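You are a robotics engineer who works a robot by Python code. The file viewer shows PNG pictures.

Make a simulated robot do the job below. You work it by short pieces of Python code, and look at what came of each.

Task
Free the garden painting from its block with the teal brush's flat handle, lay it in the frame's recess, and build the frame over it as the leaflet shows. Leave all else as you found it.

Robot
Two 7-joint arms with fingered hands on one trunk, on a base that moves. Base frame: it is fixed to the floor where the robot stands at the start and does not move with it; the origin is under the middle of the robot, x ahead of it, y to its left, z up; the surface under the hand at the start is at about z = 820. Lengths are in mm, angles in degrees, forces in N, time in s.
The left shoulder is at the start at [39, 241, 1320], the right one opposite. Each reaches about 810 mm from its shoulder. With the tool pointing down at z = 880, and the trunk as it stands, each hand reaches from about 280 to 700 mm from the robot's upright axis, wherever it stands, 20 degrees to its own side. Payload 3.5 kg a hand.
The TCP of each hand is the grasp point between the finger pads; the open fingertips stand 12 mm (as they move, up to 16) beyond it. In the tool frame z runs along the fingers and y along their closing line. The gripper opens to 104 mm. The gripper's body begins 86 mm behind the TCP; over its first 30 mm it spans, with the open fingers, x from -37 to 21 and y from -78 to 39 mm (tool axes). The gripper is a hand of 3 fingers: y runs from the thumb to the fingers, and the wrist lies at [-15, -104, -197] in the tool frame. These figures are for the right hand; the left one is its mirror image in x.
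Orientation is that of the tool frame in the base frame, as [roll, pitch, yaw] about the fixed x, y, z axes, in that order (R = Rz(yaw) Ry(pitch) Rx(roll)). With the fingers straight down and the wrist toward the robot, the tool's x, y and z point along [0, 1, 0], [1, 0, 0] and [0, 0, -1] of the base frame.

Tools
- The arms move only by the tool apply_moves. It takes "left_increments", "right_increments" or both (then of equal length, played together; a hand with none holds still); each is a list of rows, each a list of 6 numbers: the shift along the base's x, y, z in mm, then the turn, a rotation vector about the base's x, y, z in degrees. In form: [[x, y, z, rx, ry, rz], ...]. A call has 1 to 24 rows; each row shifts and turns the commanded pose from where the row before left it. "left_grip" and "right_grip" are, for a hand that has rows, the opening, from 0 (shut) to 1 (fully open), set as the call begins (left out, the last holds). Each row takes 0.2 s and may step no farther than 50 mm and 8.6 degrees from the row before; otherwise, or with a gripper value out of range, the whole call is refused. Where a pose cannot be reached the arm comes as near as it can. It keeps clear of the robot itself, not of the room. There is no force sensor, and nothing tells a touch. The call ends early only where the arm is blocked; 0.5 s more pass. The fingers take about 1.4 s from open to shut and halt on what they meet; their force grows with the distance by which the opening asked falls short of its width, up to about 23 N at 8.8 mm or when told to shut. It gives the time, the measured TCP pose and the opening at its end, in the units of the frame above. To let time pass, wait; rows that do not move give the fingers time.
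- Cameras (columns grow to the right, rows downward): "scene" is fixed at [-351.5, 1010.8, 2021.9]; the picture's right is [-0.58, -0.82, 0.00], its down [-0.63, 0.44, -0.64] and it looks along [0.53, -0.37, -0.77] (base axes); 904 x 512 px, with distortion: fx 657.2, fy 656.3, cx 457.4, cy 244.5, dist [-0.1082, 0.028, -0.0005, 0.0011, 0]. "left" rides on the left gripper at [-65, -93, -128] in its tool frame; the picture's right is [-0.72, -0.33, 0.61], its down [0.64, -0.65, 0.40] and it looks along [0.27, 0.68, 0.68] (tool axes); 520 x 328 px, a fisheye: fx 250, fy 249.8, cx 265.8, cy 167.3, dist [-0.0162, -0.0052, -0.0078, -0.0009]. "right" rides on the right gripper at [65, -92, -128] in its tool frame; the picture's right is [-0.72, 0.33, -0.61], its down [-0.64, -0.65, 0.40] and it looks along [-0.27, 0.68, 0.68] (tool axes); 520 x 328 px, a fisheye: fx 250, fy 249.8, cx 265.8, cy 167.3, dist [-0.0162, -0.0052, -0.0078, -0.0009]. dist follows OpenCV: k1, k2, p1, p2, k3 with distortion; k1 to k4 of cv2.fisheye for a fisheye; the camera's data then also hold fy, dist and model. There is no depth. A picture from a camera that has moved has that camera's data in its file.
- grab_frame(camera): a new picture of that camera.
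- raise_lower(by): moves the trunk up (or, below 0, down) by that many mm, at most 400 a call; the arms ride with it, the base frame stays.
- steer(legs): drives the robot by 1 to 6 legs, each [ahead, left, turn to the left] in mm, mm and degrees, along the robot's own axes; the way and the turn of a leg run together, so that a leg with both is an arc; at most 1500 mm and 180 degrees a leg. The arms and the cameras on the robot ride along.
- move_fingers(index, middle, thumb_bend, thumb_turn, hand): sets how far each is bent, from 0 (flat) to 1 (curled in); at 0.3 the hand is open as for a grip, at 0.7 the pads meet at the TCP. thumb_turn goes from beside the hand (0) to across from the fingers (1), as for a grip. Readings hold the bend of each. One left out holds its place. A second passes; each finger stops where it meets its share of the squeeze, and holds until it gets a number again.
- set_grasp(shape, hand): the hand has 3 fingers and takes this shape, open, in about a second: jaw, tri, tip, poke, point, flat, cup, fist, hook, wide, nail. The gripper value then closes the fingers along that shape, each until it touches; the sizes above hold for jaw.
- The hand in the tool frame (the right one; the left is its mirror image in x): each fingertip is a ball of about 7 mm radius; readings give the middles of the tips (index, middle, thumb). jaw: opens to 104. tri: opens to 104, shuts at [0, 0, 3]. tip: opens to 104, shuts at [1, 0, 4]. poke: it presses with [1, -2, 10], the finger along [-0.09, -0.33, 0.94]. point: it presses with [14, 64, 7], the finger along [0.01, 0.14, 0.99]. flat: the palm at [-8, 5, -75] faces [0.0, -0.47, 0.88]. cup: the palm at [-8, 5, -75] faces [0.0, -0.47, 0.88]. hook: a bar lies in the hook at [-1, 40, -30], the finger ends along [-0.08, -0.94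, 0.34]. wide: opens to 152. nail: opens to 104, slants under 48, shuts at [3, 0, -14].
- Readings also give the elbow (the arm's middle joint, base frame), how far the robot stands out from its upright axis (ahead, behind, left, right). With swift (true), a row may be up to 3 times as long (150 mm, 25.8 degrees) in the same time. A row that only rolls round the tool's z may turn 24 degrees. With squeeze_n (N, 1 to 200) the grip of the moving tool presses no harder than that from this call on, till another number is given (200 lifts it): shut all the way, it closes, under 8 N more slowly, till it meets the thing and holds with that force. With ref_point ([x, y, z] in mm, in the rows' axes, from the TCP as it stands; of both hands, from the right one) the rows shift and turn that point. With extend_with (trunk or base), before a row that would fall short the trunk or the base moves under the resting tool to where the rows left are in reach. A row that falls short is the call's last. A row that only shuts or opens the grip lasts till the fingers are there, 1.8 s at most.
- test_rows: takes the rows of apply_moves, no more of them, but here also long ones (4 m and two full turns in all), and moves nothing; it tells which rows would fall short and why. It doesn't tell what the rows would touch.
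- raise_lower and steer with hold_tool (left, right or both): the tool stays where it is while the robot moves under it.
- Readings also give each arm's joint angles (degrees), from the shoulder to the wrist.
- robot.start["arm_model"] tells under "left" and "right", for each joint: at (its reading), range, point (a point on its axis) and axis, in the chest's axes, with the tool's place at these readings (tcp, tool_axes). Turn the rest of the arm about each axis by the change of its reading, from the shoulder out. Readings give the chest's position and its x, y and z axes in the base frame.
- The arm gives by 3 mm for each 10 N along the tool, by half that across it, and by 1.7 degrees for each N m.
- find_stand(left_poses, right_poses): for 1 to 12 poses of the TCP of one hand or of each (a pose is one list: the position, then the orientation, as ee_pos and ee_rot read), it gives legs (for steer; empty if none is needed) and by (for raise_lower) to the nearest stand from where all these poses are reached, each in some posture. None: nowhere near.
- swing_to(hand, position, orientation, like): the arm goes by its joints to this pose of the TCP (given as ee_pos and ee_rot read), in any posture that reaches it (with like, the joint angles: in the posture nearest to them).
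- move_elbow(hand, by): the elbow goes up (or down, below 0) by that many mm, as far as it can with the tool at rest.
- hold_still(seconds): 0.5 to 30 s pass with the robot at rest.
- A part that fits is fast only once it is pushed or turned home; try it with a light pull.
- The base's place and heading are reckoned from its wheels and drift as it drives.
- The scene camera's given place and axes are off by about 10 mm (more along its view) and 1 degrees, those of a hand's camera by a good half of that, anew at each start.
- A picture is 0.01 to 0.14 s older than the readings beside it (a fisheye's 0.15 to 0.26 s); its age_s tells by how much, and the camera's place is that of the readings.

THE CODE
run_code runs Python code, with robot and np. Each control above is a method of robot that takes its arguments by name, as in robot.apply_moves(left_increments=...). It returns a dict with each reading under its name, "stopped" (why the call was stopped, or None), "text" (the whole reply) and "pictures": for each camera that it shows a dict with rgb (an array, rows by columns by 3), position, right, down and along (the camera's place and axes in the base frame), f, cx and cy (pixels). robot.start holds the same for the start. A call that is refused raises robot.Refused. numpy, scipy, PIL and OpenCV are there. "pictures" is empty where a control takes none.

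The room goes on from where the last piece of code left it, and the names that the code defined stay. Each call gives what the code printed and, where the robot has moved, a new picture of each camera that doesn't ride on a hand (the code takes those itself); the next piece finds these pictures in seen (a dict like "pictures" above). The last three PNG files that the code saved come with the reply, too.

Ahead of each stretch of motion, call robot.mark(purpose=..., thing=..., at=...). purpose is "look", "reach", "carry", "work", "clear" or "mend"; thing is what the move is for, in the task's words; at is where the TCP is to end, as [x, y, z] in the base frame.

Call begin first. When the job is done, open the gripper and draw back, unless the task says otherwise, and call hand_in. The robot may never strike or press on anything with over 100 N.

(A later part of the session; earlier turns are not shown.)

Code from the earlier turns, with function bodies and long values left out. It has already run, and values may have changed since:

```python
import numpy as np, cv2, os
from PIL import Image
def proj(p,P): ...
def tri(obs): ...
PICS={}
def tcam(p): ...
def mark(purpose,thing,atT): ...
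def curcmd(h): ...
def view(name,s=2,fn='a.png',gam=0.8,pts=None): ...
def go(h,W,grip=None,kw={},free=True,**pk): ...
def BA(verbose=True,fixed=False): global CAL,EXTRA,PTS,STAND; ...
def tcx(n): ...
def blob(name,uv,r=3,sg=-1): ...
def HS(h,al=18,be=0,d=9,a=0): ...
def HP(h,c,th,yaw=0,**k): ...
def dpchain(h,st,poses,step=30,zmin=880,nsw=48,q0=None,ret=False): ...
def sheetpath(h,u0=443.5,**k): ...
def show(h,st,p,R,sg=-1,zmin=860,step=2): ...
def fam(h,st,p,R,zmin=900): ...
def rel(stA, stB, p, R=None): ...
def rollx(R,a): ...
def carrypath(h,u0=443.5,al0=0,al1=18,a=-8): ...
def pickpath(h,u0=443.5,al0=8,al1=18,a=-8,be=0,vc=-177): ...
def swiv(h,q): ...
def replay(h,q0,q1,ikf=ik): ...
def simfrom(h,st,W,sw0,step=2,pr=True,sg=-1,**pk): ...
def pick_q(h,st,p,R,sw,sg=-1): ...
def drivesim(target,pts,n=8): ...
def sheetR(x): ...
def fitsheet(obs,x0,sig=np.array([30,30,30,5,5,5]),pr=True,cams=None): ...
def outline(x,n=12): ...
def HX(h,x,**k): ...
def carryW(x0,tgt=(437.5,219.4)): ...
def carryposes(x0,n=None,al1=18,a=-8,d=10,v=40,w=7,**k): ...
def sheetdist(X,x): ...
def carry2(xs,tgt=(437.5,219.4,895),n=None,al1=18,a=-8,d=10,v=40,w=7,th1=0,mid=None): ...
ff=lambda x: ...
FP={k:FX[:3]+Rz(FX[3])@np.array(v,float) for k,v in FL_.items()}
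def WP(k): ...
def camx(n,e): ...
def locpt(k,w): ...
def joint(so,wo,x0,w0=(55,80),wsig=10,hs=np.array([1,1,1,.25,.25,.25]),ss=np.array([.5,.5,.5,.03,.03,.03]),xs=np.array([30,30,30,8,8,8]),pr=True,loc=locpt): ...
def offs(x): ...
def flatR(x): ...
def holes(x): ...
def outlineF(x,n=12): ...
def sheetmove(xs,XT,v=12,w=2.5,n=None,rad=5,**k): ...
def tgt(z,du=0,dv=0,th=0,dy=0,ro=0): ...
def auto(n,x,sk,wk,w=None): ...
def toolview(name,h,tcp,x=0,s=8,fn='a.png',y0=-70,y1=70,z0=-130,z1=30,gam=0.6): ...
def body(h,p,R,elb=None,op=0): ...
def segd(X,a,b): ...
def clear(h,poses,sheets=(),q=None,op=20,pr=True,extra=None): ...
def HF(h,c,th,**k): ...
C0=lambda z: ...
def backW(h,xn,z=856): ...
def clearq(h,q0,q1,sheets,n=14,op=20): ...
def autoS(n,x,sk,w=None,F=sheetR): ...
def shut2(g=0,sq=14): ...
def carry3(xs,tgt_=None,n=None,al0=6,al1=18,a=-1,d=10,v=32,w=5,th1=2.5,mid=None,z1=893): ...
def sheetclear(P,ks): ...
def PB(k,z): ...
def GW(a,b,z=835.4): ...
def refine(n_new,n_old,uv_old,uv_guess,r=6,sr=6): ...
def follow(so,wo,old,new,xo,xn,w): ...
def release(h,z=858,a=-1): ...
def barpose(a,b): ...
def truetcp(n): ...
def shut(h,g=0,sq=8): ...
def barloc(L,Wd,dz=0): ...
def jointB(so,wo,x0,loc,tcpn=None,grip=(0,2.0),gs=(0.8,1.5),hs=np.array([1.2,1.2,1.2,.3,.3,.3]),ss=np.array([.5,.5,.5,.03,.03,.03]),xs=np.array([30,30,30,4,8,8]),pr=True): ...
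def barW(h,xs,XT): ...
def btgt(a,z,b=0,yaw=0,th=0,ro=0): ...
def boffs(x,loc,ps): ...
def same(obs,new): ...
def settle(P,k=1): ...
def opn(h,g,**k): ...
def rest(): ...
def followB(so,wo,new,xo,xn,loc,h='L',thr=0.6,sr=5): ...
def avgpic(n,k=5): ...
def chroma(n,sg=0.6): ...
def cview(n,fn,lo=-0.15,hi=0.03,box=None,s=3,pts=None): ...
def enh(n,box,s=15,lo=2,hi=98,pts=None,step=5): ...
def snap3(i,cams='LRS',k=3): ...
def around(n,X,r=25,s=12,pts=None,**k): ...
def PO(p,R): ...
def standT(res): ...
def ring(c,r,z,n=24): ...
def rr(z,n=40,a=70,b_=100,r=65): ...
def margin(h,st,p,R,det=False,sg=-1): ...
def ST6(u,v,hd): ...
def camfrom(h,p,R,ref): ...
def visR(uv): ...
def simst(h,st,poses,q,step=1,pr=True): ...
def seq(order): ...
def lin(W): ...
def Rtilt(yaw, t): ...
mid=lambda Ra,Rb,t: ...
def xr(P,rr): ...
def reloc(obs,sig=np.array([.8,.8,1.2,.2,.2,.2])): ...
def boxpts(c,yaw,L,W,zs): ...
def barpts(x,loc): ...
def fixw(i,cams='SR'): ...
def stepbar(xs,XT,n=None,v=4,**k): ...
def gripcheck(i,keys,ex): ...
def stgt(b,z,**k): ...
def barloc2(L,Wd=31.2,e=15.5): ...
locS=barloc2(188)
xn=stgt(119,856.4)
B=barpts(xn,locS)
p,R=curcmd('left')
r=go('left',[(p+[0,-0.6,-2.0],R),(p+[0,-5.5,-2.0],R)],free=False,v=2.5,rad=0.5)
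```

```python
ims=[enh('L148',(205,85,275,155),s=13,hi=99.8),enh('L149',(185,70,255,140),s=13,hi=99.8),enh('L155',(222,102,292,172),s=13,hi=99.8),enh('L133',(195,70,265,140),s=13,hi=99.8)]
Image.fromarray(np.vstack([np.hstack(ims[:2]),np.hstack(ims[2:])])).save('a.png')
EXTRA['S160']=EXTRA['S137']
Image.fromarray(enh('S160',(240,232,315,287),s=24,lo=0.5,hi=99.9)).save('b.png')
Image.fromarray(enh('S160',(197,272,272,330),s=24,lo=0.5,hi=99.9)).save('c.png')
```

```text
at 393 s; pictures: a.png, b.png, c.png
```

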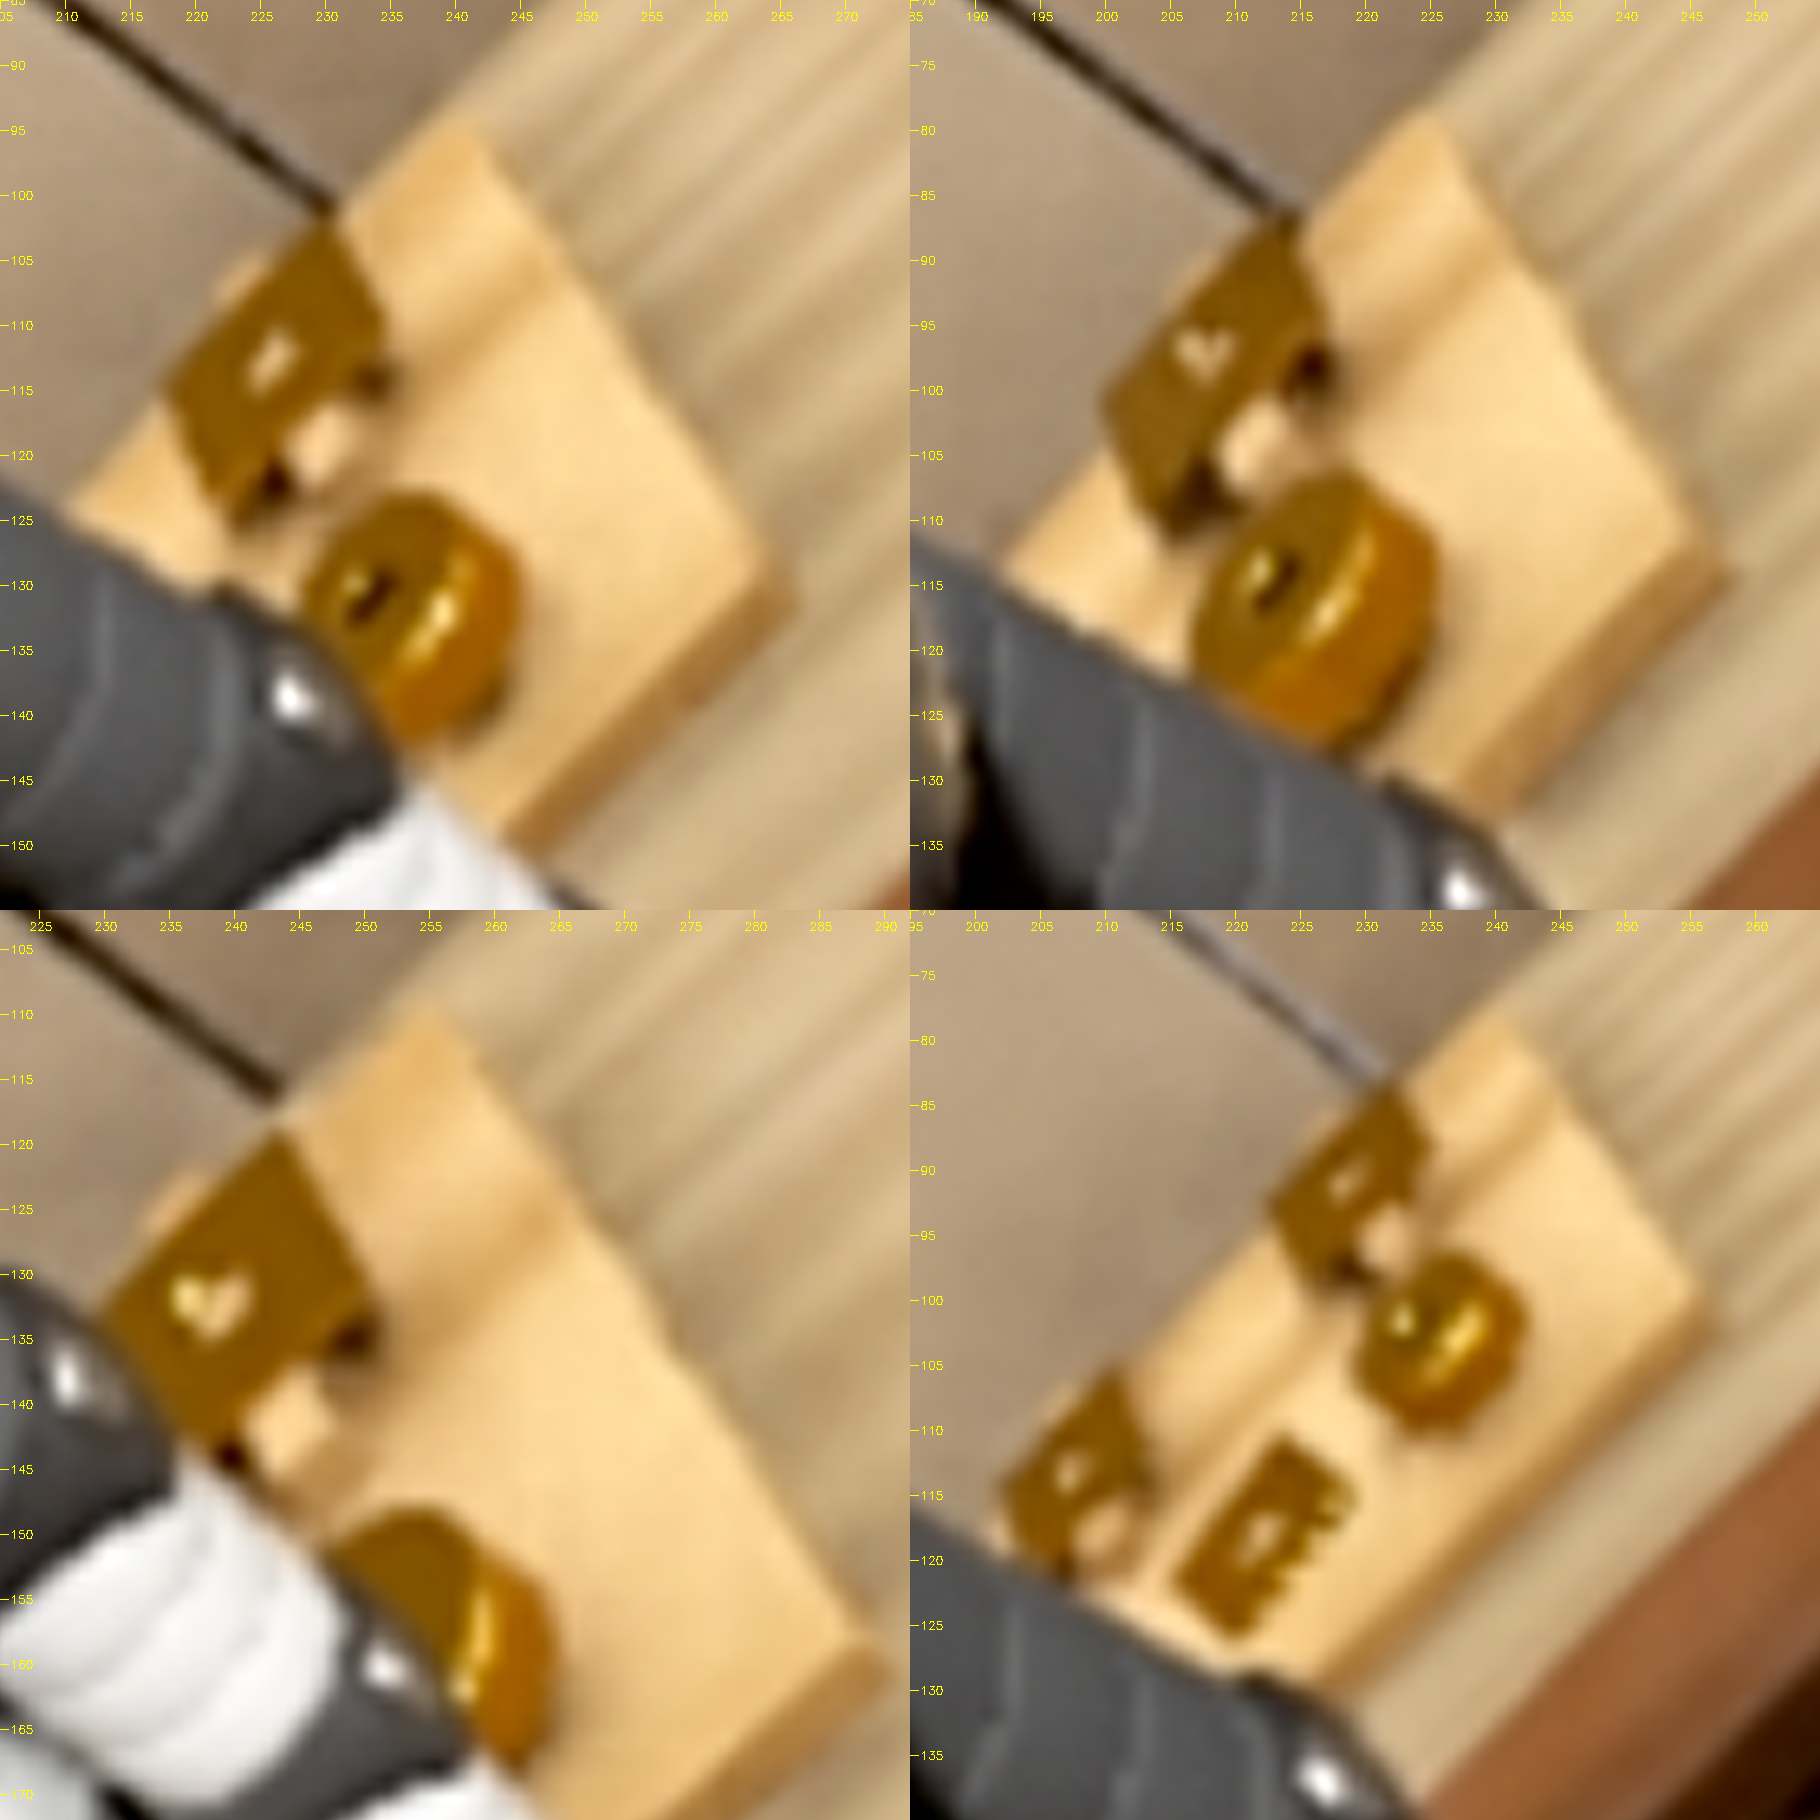

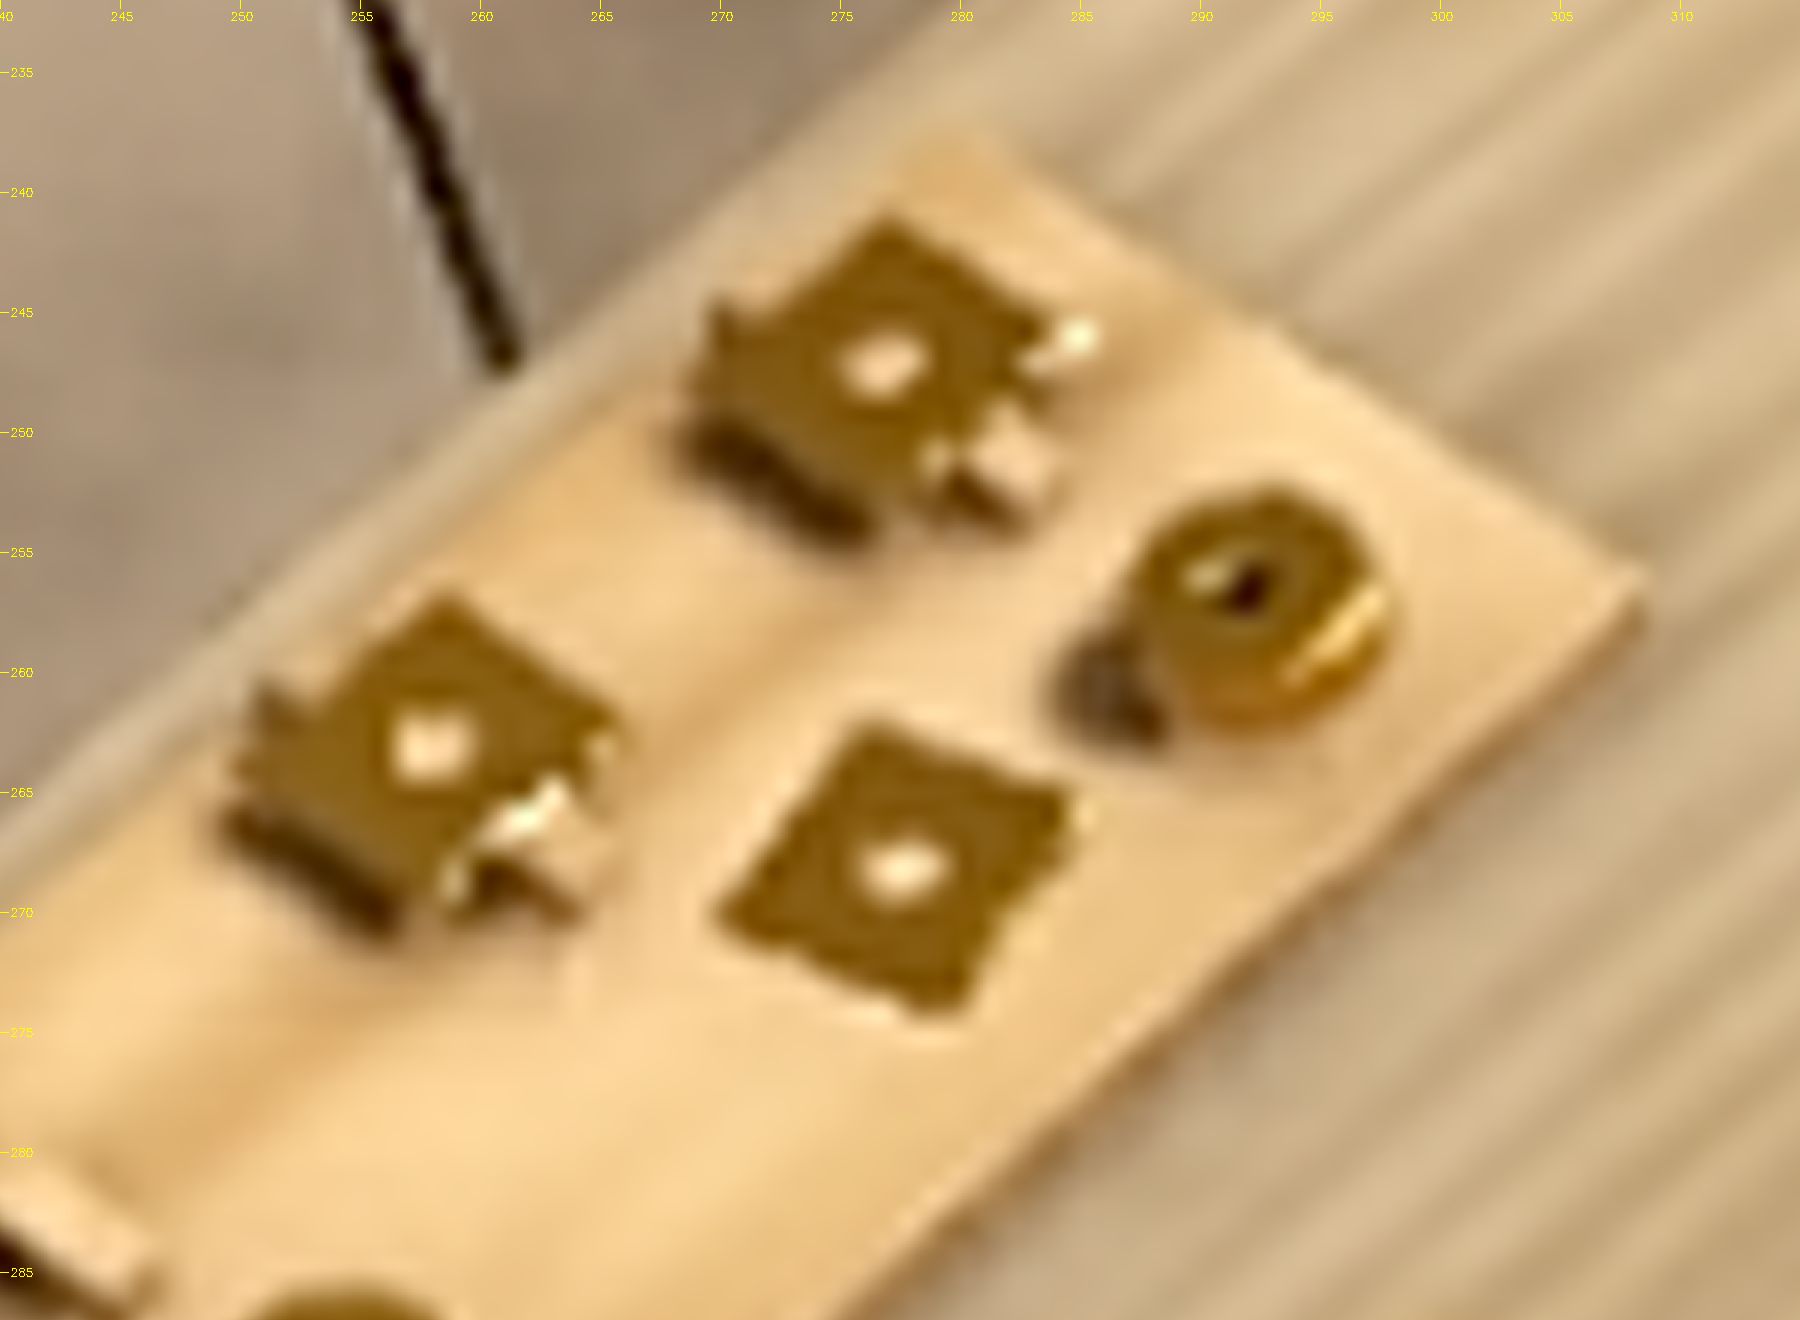

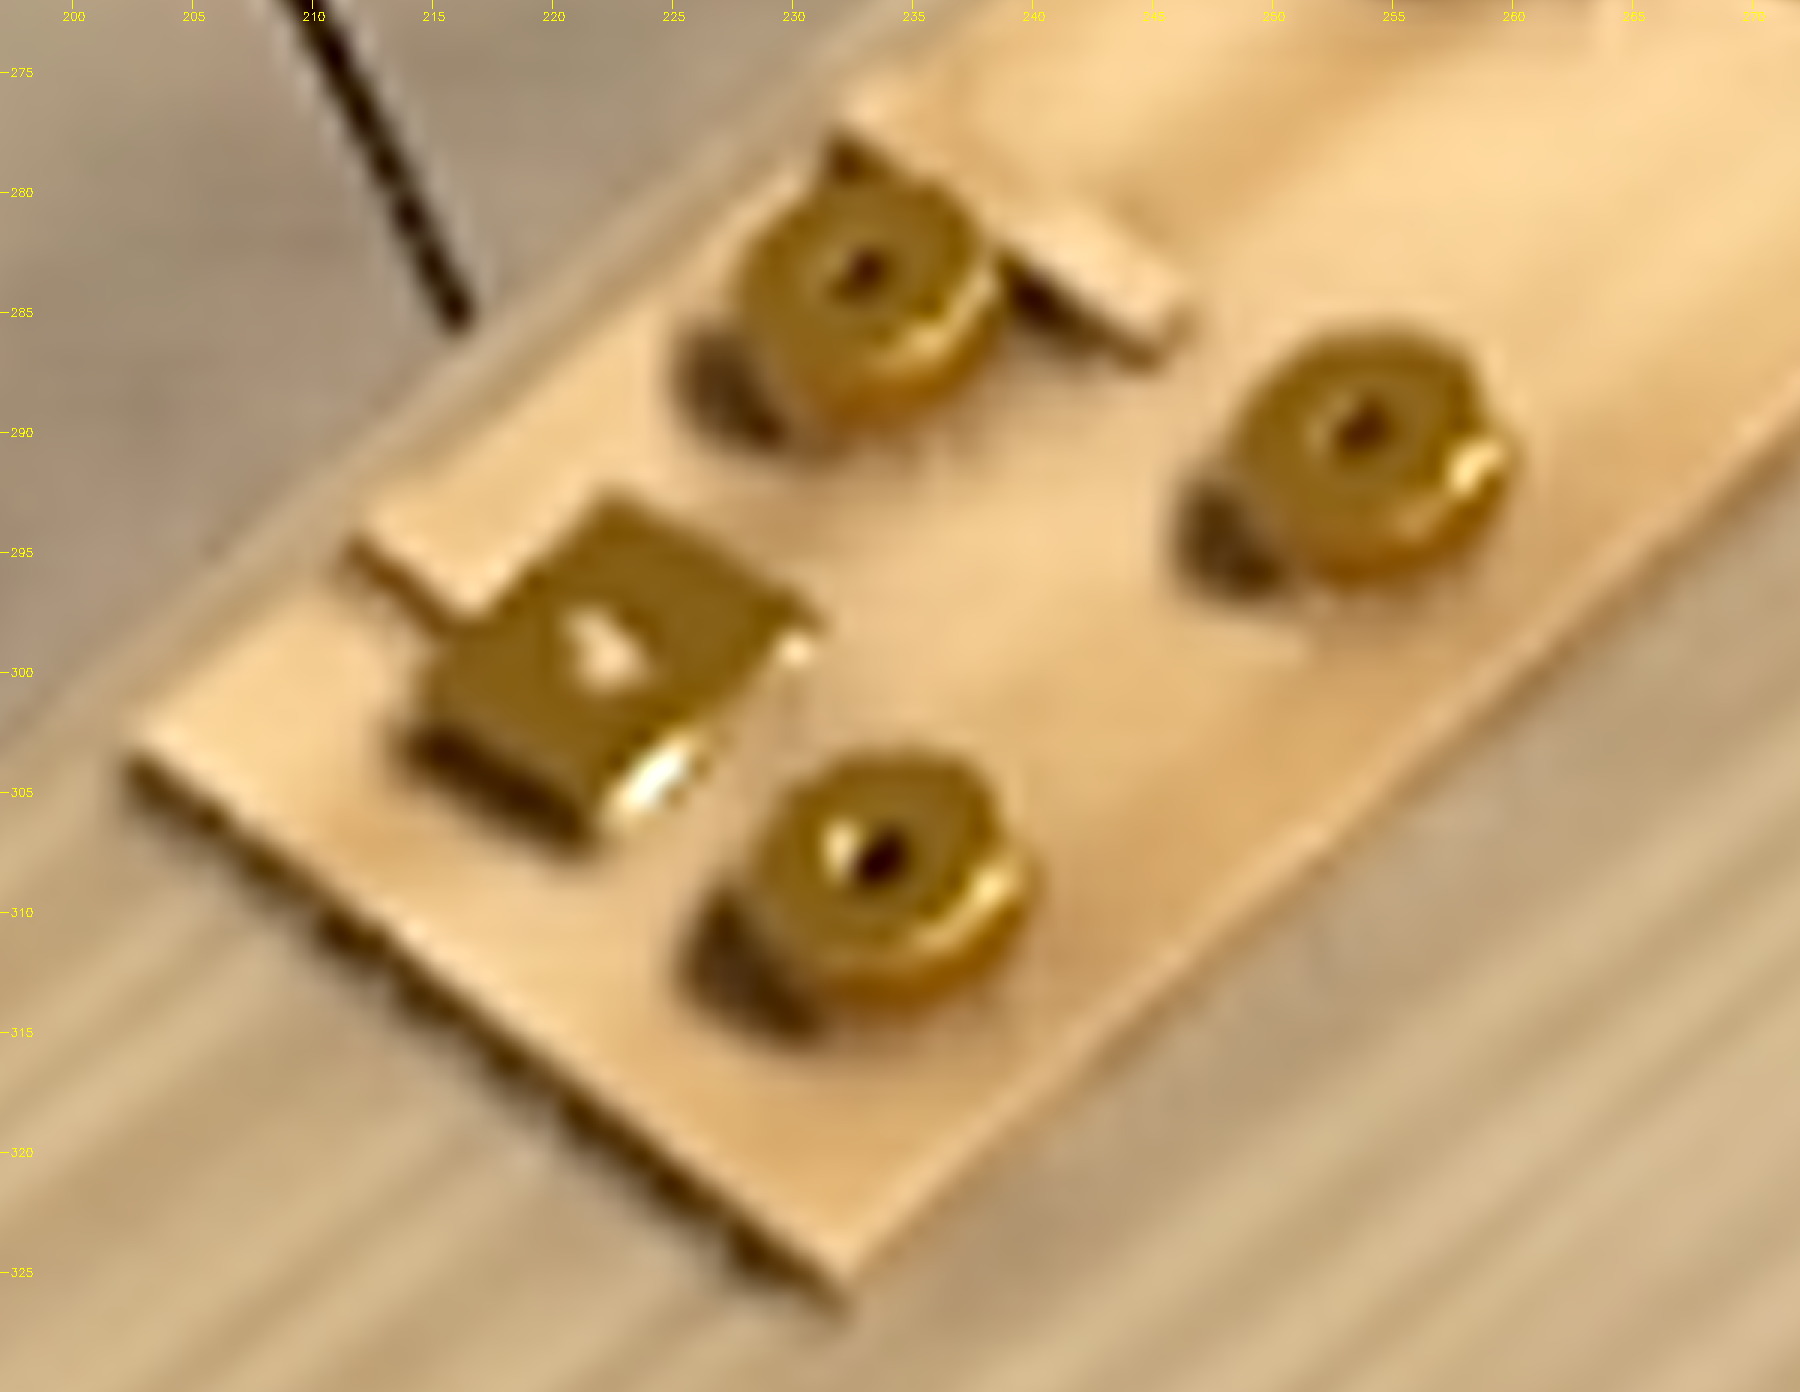

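```python
TO={
'tNR':{'S160':(308.7,255.6),'L148':(263.8,127.6),'L149':(245.2,110.2),'L155':(287,157),'L156':(261.7,139.3),'L133':(255.8,98.5)},
'tNRb':{'L148':(266.8,131.8),'L149':(249,114.3),'L155':(290.6,161.8),'L156':(266,144.3)},
'tFR':{'S160':(279.6,236.6),'L148':(240.7,93.3),'L149':(224.5,77.3),'L155':(255.3,109),'L156':(232.7,92.7),'L133':(240.2,77.3)},
'P1':{'S160':(276.8,247.0),'L148':(225.7,112.4),'L149':(207.9,96.9),'L155':(238.5,131.8),'L156':(214.4,116.6),'L133':(228.5,90.7)},
'P1FR':{'S160':(277.1,240.5),'L148':(230.2,101.3),'L155':(243.6,118),'L156':(220.3,101.8)},
'P1FL':{'L148':(217.3,114.3),'L149':(199.2,100.2),'L156':(203.8,119.5),'L133':(222.3,92.7)},
'P1NR':{'S160':(284.7,245.8),'L148':(235,110),'L155':(251.2,131),'L156':(225.6,114.5)},
'P2':{'S160':(258.0,263.1),'L133':(207.3,113.2)},
'P4':{'S160':(277.5,268.0),'L133':(222.1,117.8)},
'N4':{'S160':(291.9,256.3),'L148':(233.2,130.4),'L149':(212.8,114.5)},
'rg1NR':{'L148':(232.3,119.8),'L149':(214.5,104.5),'L155':(247.8,142),'L156':(221.7,126)},
'rg1NL':{'L148':(229,123.2),'L149':(210.3,108.5),'L155':(243.8,146.3),'L156':(217.7,130.3)},
}
TP={}
for k,o in TO.items():
    X=tri([(tcx(n),uv) for n,uv in o.items()])[0]; TP[k]=X
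    print(k,X.round(1),{n:(proj(tcx(n),X)[0]-uv).round(1).tolist() for n,uv in o.items()})
```

```text
tNR [858.  499.3 829.2] {'S160': [-0.0, 0.3], 'L148': [-0.1, 0.3], 'L149': [-0.7, -1.0], 'L155': [0.8, -0.7], 'L156': [1.4, -0.0], 'L133': [-0.7, 0.5]}
tNRb [857.9 501.1 821.5] {'L148': [-0.1, 0.4], 'L149': [-0.9, -0.0], 'L155': [0.2, -0.9], 'L156': [1.0, 0.5]}
tFR [956.3 498.6 829.2] {'S160': [0.0, 0.4], 'L148': [-0.3, 0.1], 'L149': [-0.3, -0.1], 'L155': [0.0, -0.5], 'L156': [1.8, 0.0], 'L133': [-0.8, -0.1]}
P1 [931.7 529.2 838.6] {'S160': [-0.1, 0.0], 'L148': [0.0, -0.0], 'L149': [-0.5, -0.3], 'L155': [0.3, 0.2], 'L156': [0.9, 0.3], 'L133': [-0.4, -0.1]}
P1FR [944.7 515.1 839.5] {'S160': [0.0, 0.1], 'L148': [-0.4, -0.4], 'L155': [-0.2, -0.1], 'L156': [0.6, 0.4]}
P1FL [940.  541.3 841.4] {'L148': [-0.0, 0.5], 'L149': [-0.3, -0.6], 'L156': [1.3, 0.3], 'L133': [-0.6, -0.1]}
P1NR [918.  515.9 838.5] {'S160': [0.1, 0.4], 'L148': [-0.2, 0.1], 'L155': [-0.9, -0.6], 'L156': [0.8, -0.3]}
P2 [932.7 588.9 837.6] {'S160': [0.0, 0.1], 'L133': [-0.0, -0.1]}
P4 [892.1 568.  829.1] {'S160': [-0.0, -0.1], 'L133': [0.0, 0.2]}
N4 [879.7 529.7 842.1] {'S160': [-0.0, 0.0], 'L148': [0.2, 0.5], 'L149': [-0.2, -0.6]}
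rg1NR [914.3 528.  832.8] {'L148': [0.0, 0.1], 'L149': [-0.8, -0.6], 'L155': [-0.6, -0.2], 'L156': [1.6, 0.8]}
rg1NL [912.  534.1 834.3] {'L148': [-0.1, 0.2], 'L149': [-0.3, -0.8], 'L155': [-0.6, -0.3], 'L156': [1.2, 1.0]}
at 393 s; pictures: none, as the robot has not moved
```

```python
import inspect
snap3(163,'LRS',k=6)
a=enh('S163',(195,225,325,335),s=12,lo=1,hi=99.5); Image.fromarray(a).save('a.png')
view('L163',s=3,fn='b.png'); view('R163',s=3,fn='c.png')
import os; print([f for f in os.listdir('.') ][:80])
```

```text
['now.json', '.link', 'left0.png', 't.png', '.new', 'a.png', 't.jpg', '.mark', 'c.png', 'tmp.png', 'tmp.jpg', '.shown', 'right0.png', 'scene0.png', 'printed.txt', 'pics', 'b.png']
at 393 s; pictures: a.png, b.png, c.png
```

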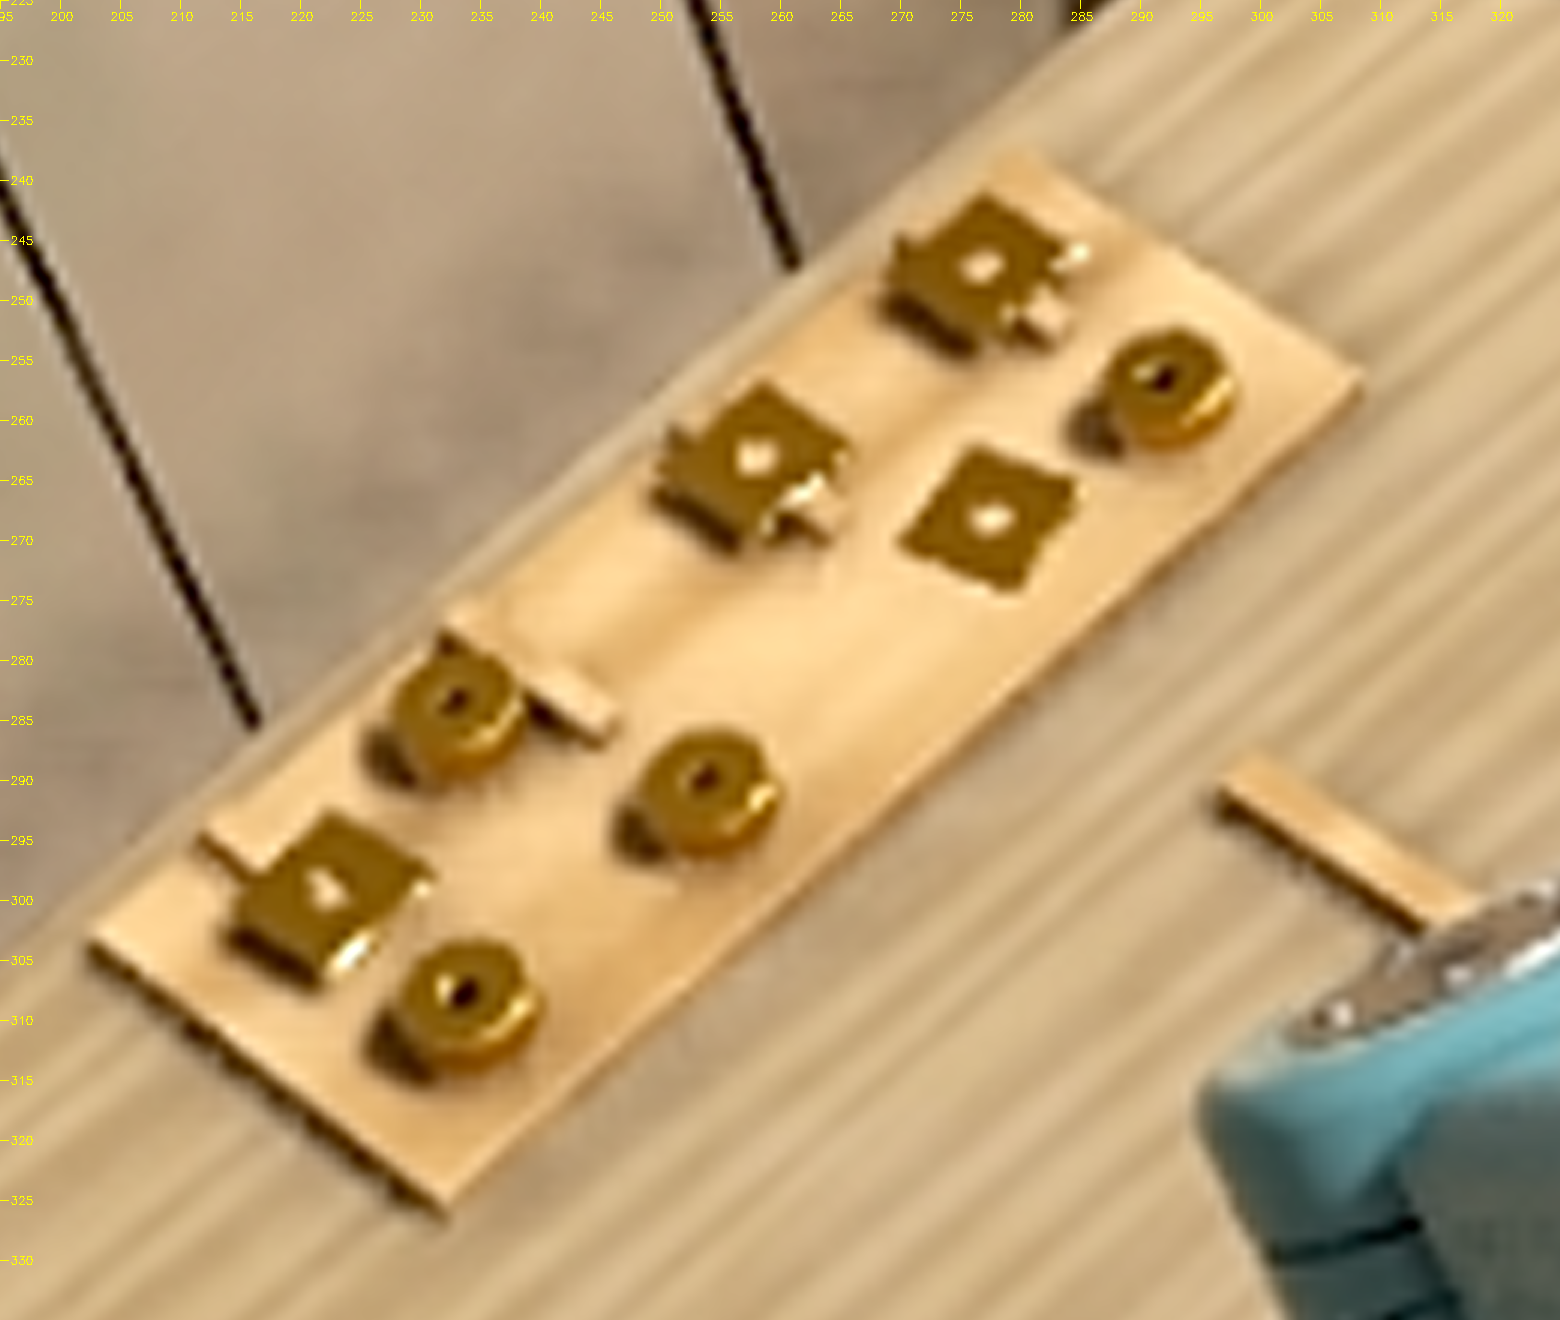

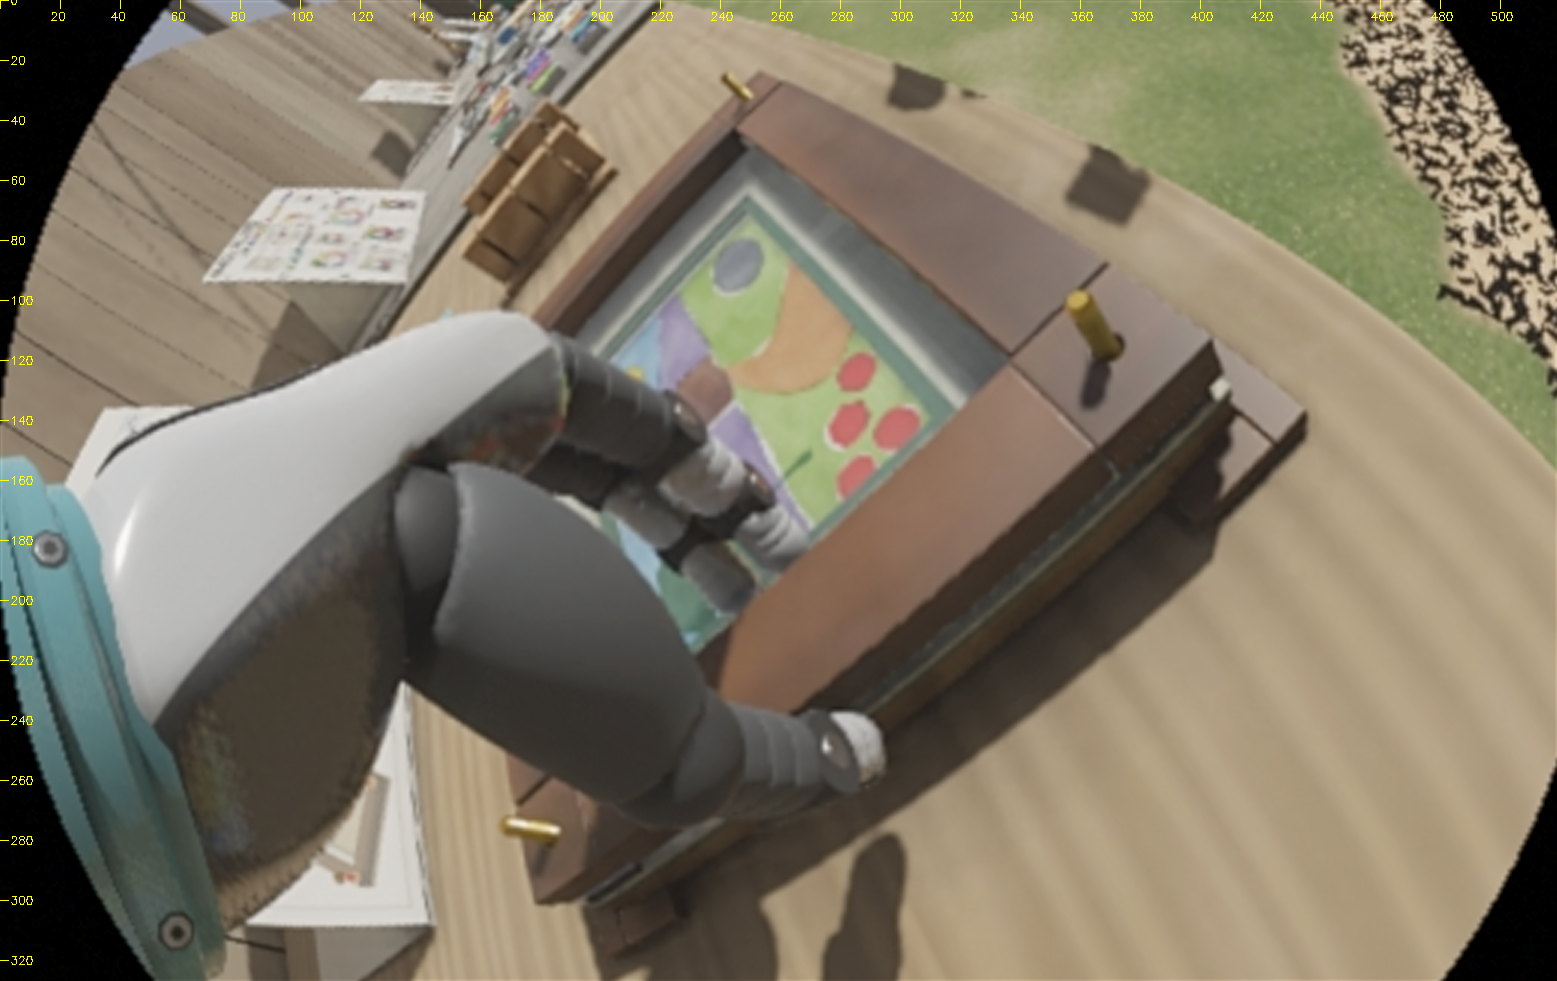

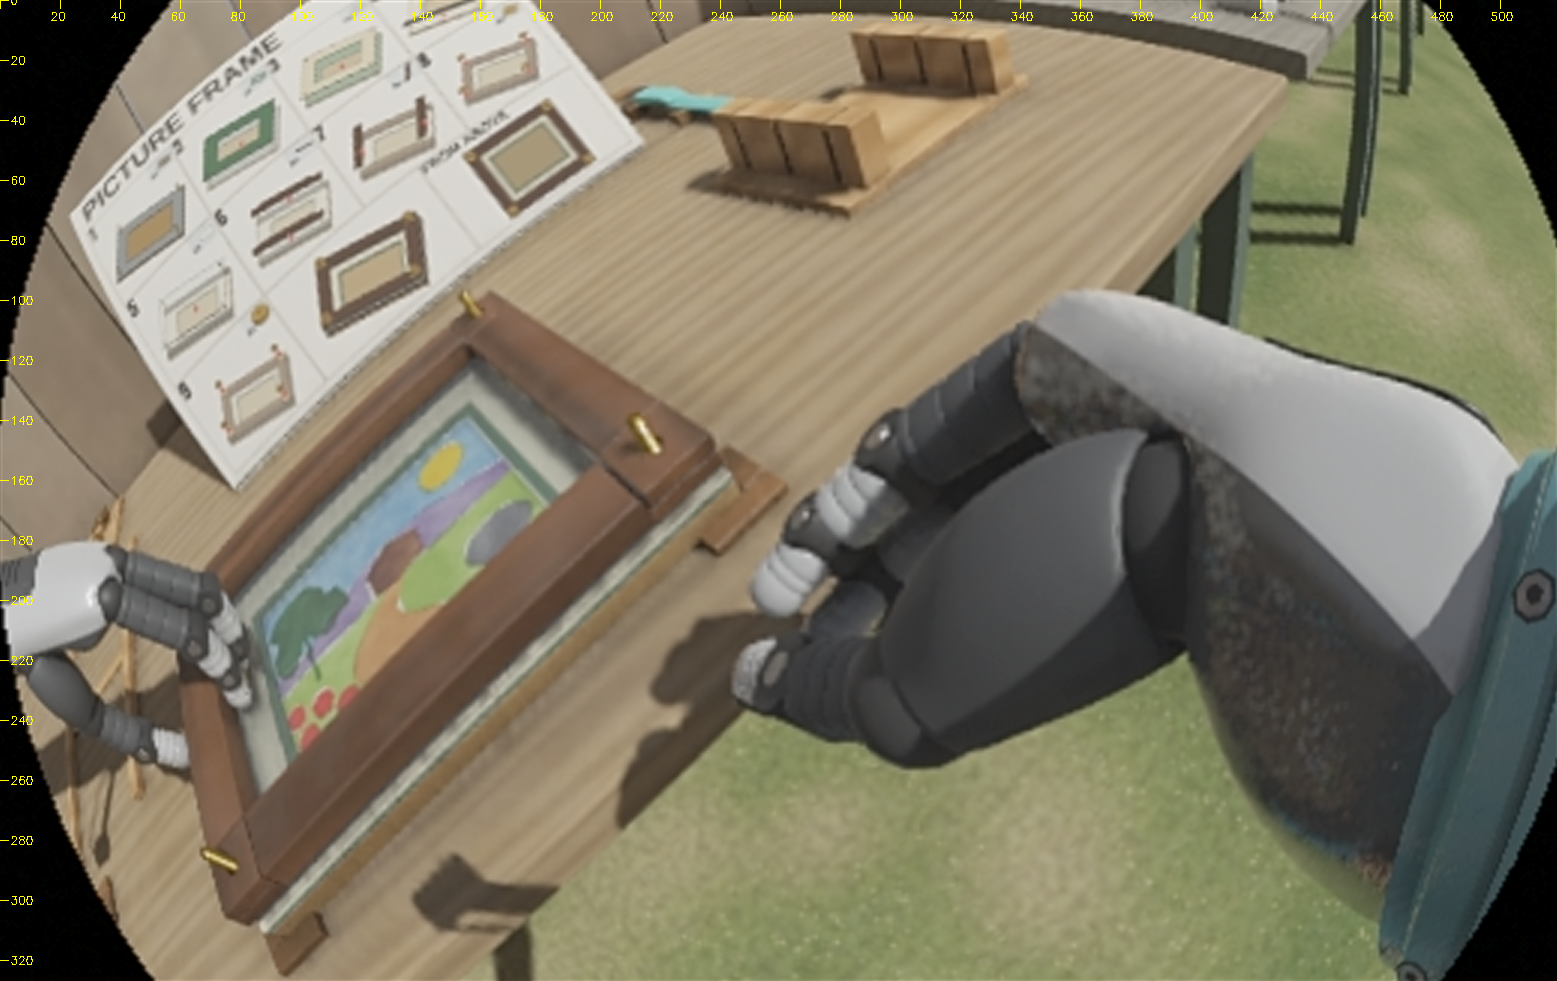

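```python
a=enh('S0',(195,225,325,335),s=7,lo=1,hi=99.5); b=enh('S163',(195,225,325,335),s=7,lo=1,hi=99.5); Image.fromarray(np.hstack([a,b])).save('a.png')
# find best views of the leaflet
Lc=np.array([720,100,890.])
res=[]
for n in PICS:
    if n[0]=='S': continue
    try:
        c=tcam(n); d=Lc-c['position']; uv=proj(c,Lc)[0]
        if 30<uv[0]<490 and 20<uv[1]<310 and d@c['along']>0: res.append((round(np.linalg.norm(d)),n,uv.round()))
    except Exception as e: pass
res.sort(key=lambda x:x[0]); print(res[:15])
```

```text
[(308, 'L121', array([277.,  21.])), (311, 'L144', array([277.,  24.])), (313, 'L119', array([274.,  26.])), (313, 'L120', array([274.,  26.])), (314, 'L143', array([274.,  28.])), (321, 'L126', array([114.,  60.])), (324, 'L125', array([141.,  76.])), (349, 'L97', array([125.,  58.])), (350, 'L127', array([90., 99.])), (362, 'L98', array([120.,  54.])), (366, 'R4', array([341.,  37.])), (366, 'R5', array([341.,  37.])), (367, 'R20', array([335.,  37.])), (371, 'R21', array([334.,  39.])), (371, 'R22', array([334.,  39.]))]
at 393 s; pictures: a.png
```

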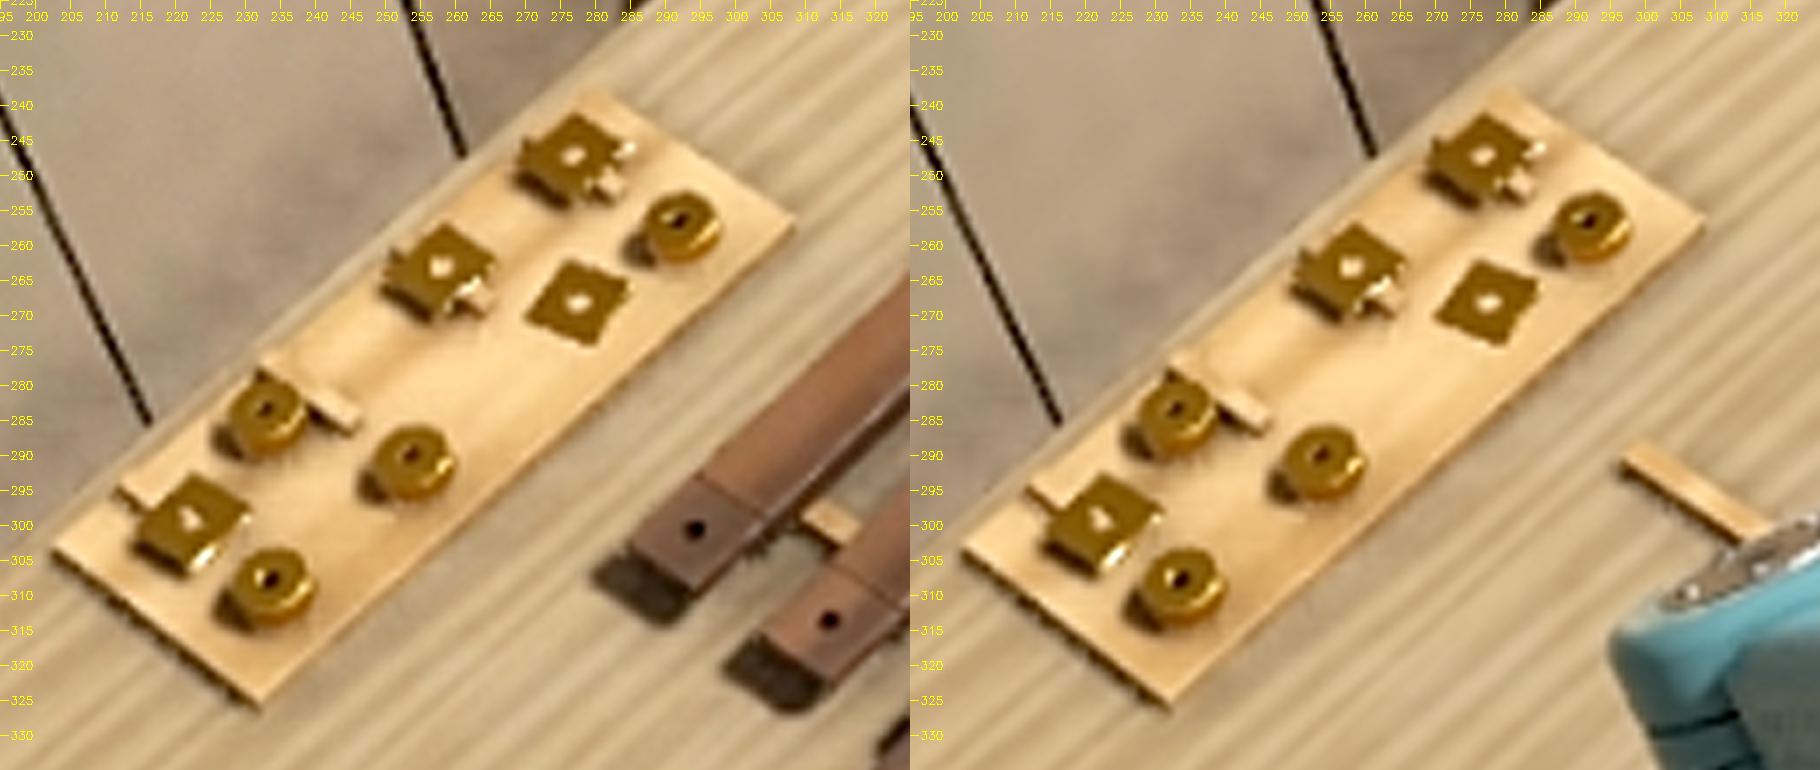

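```python
def leaf(n,v0=311,v1=-110,s=4.0,t0=0,t1=1):
    H=np.hypot(833-684,1086-824); W=int(abs(v0-v1)*s); Hh=int(H*(t1-t0)*s)
    vv,tt=np.meshgrid(np.linspace(v0,v1,W),np.linspace(t1,t0,Hh))
    X=np.c_[(684+149*tt).ravel(),vv.ravel(),(824+262*tt).ravel()]
    uv=proj(tcx(n) if n in EXTRA else tcam(n),X).astype('f4').reshape(Hh,W,2)
    I=PICS[n].get('avg'); I=PICS[n]['rgb'] if I is None else I
    return np.clip(cv2.remap(I.astype('f4'),uv[...,0],uv[...,1],cv2.INTER_CUBIC),0,255).astype('u1')
Image.fromarray(leaf('L125')).save('a.png'); Image.fromarray(leaf('L127')).save('b.png'); Image.fromarray(leaf('S0')).save('c.png')
```

```text
at 393 s; pictures: a.png, b.png, c.png
```

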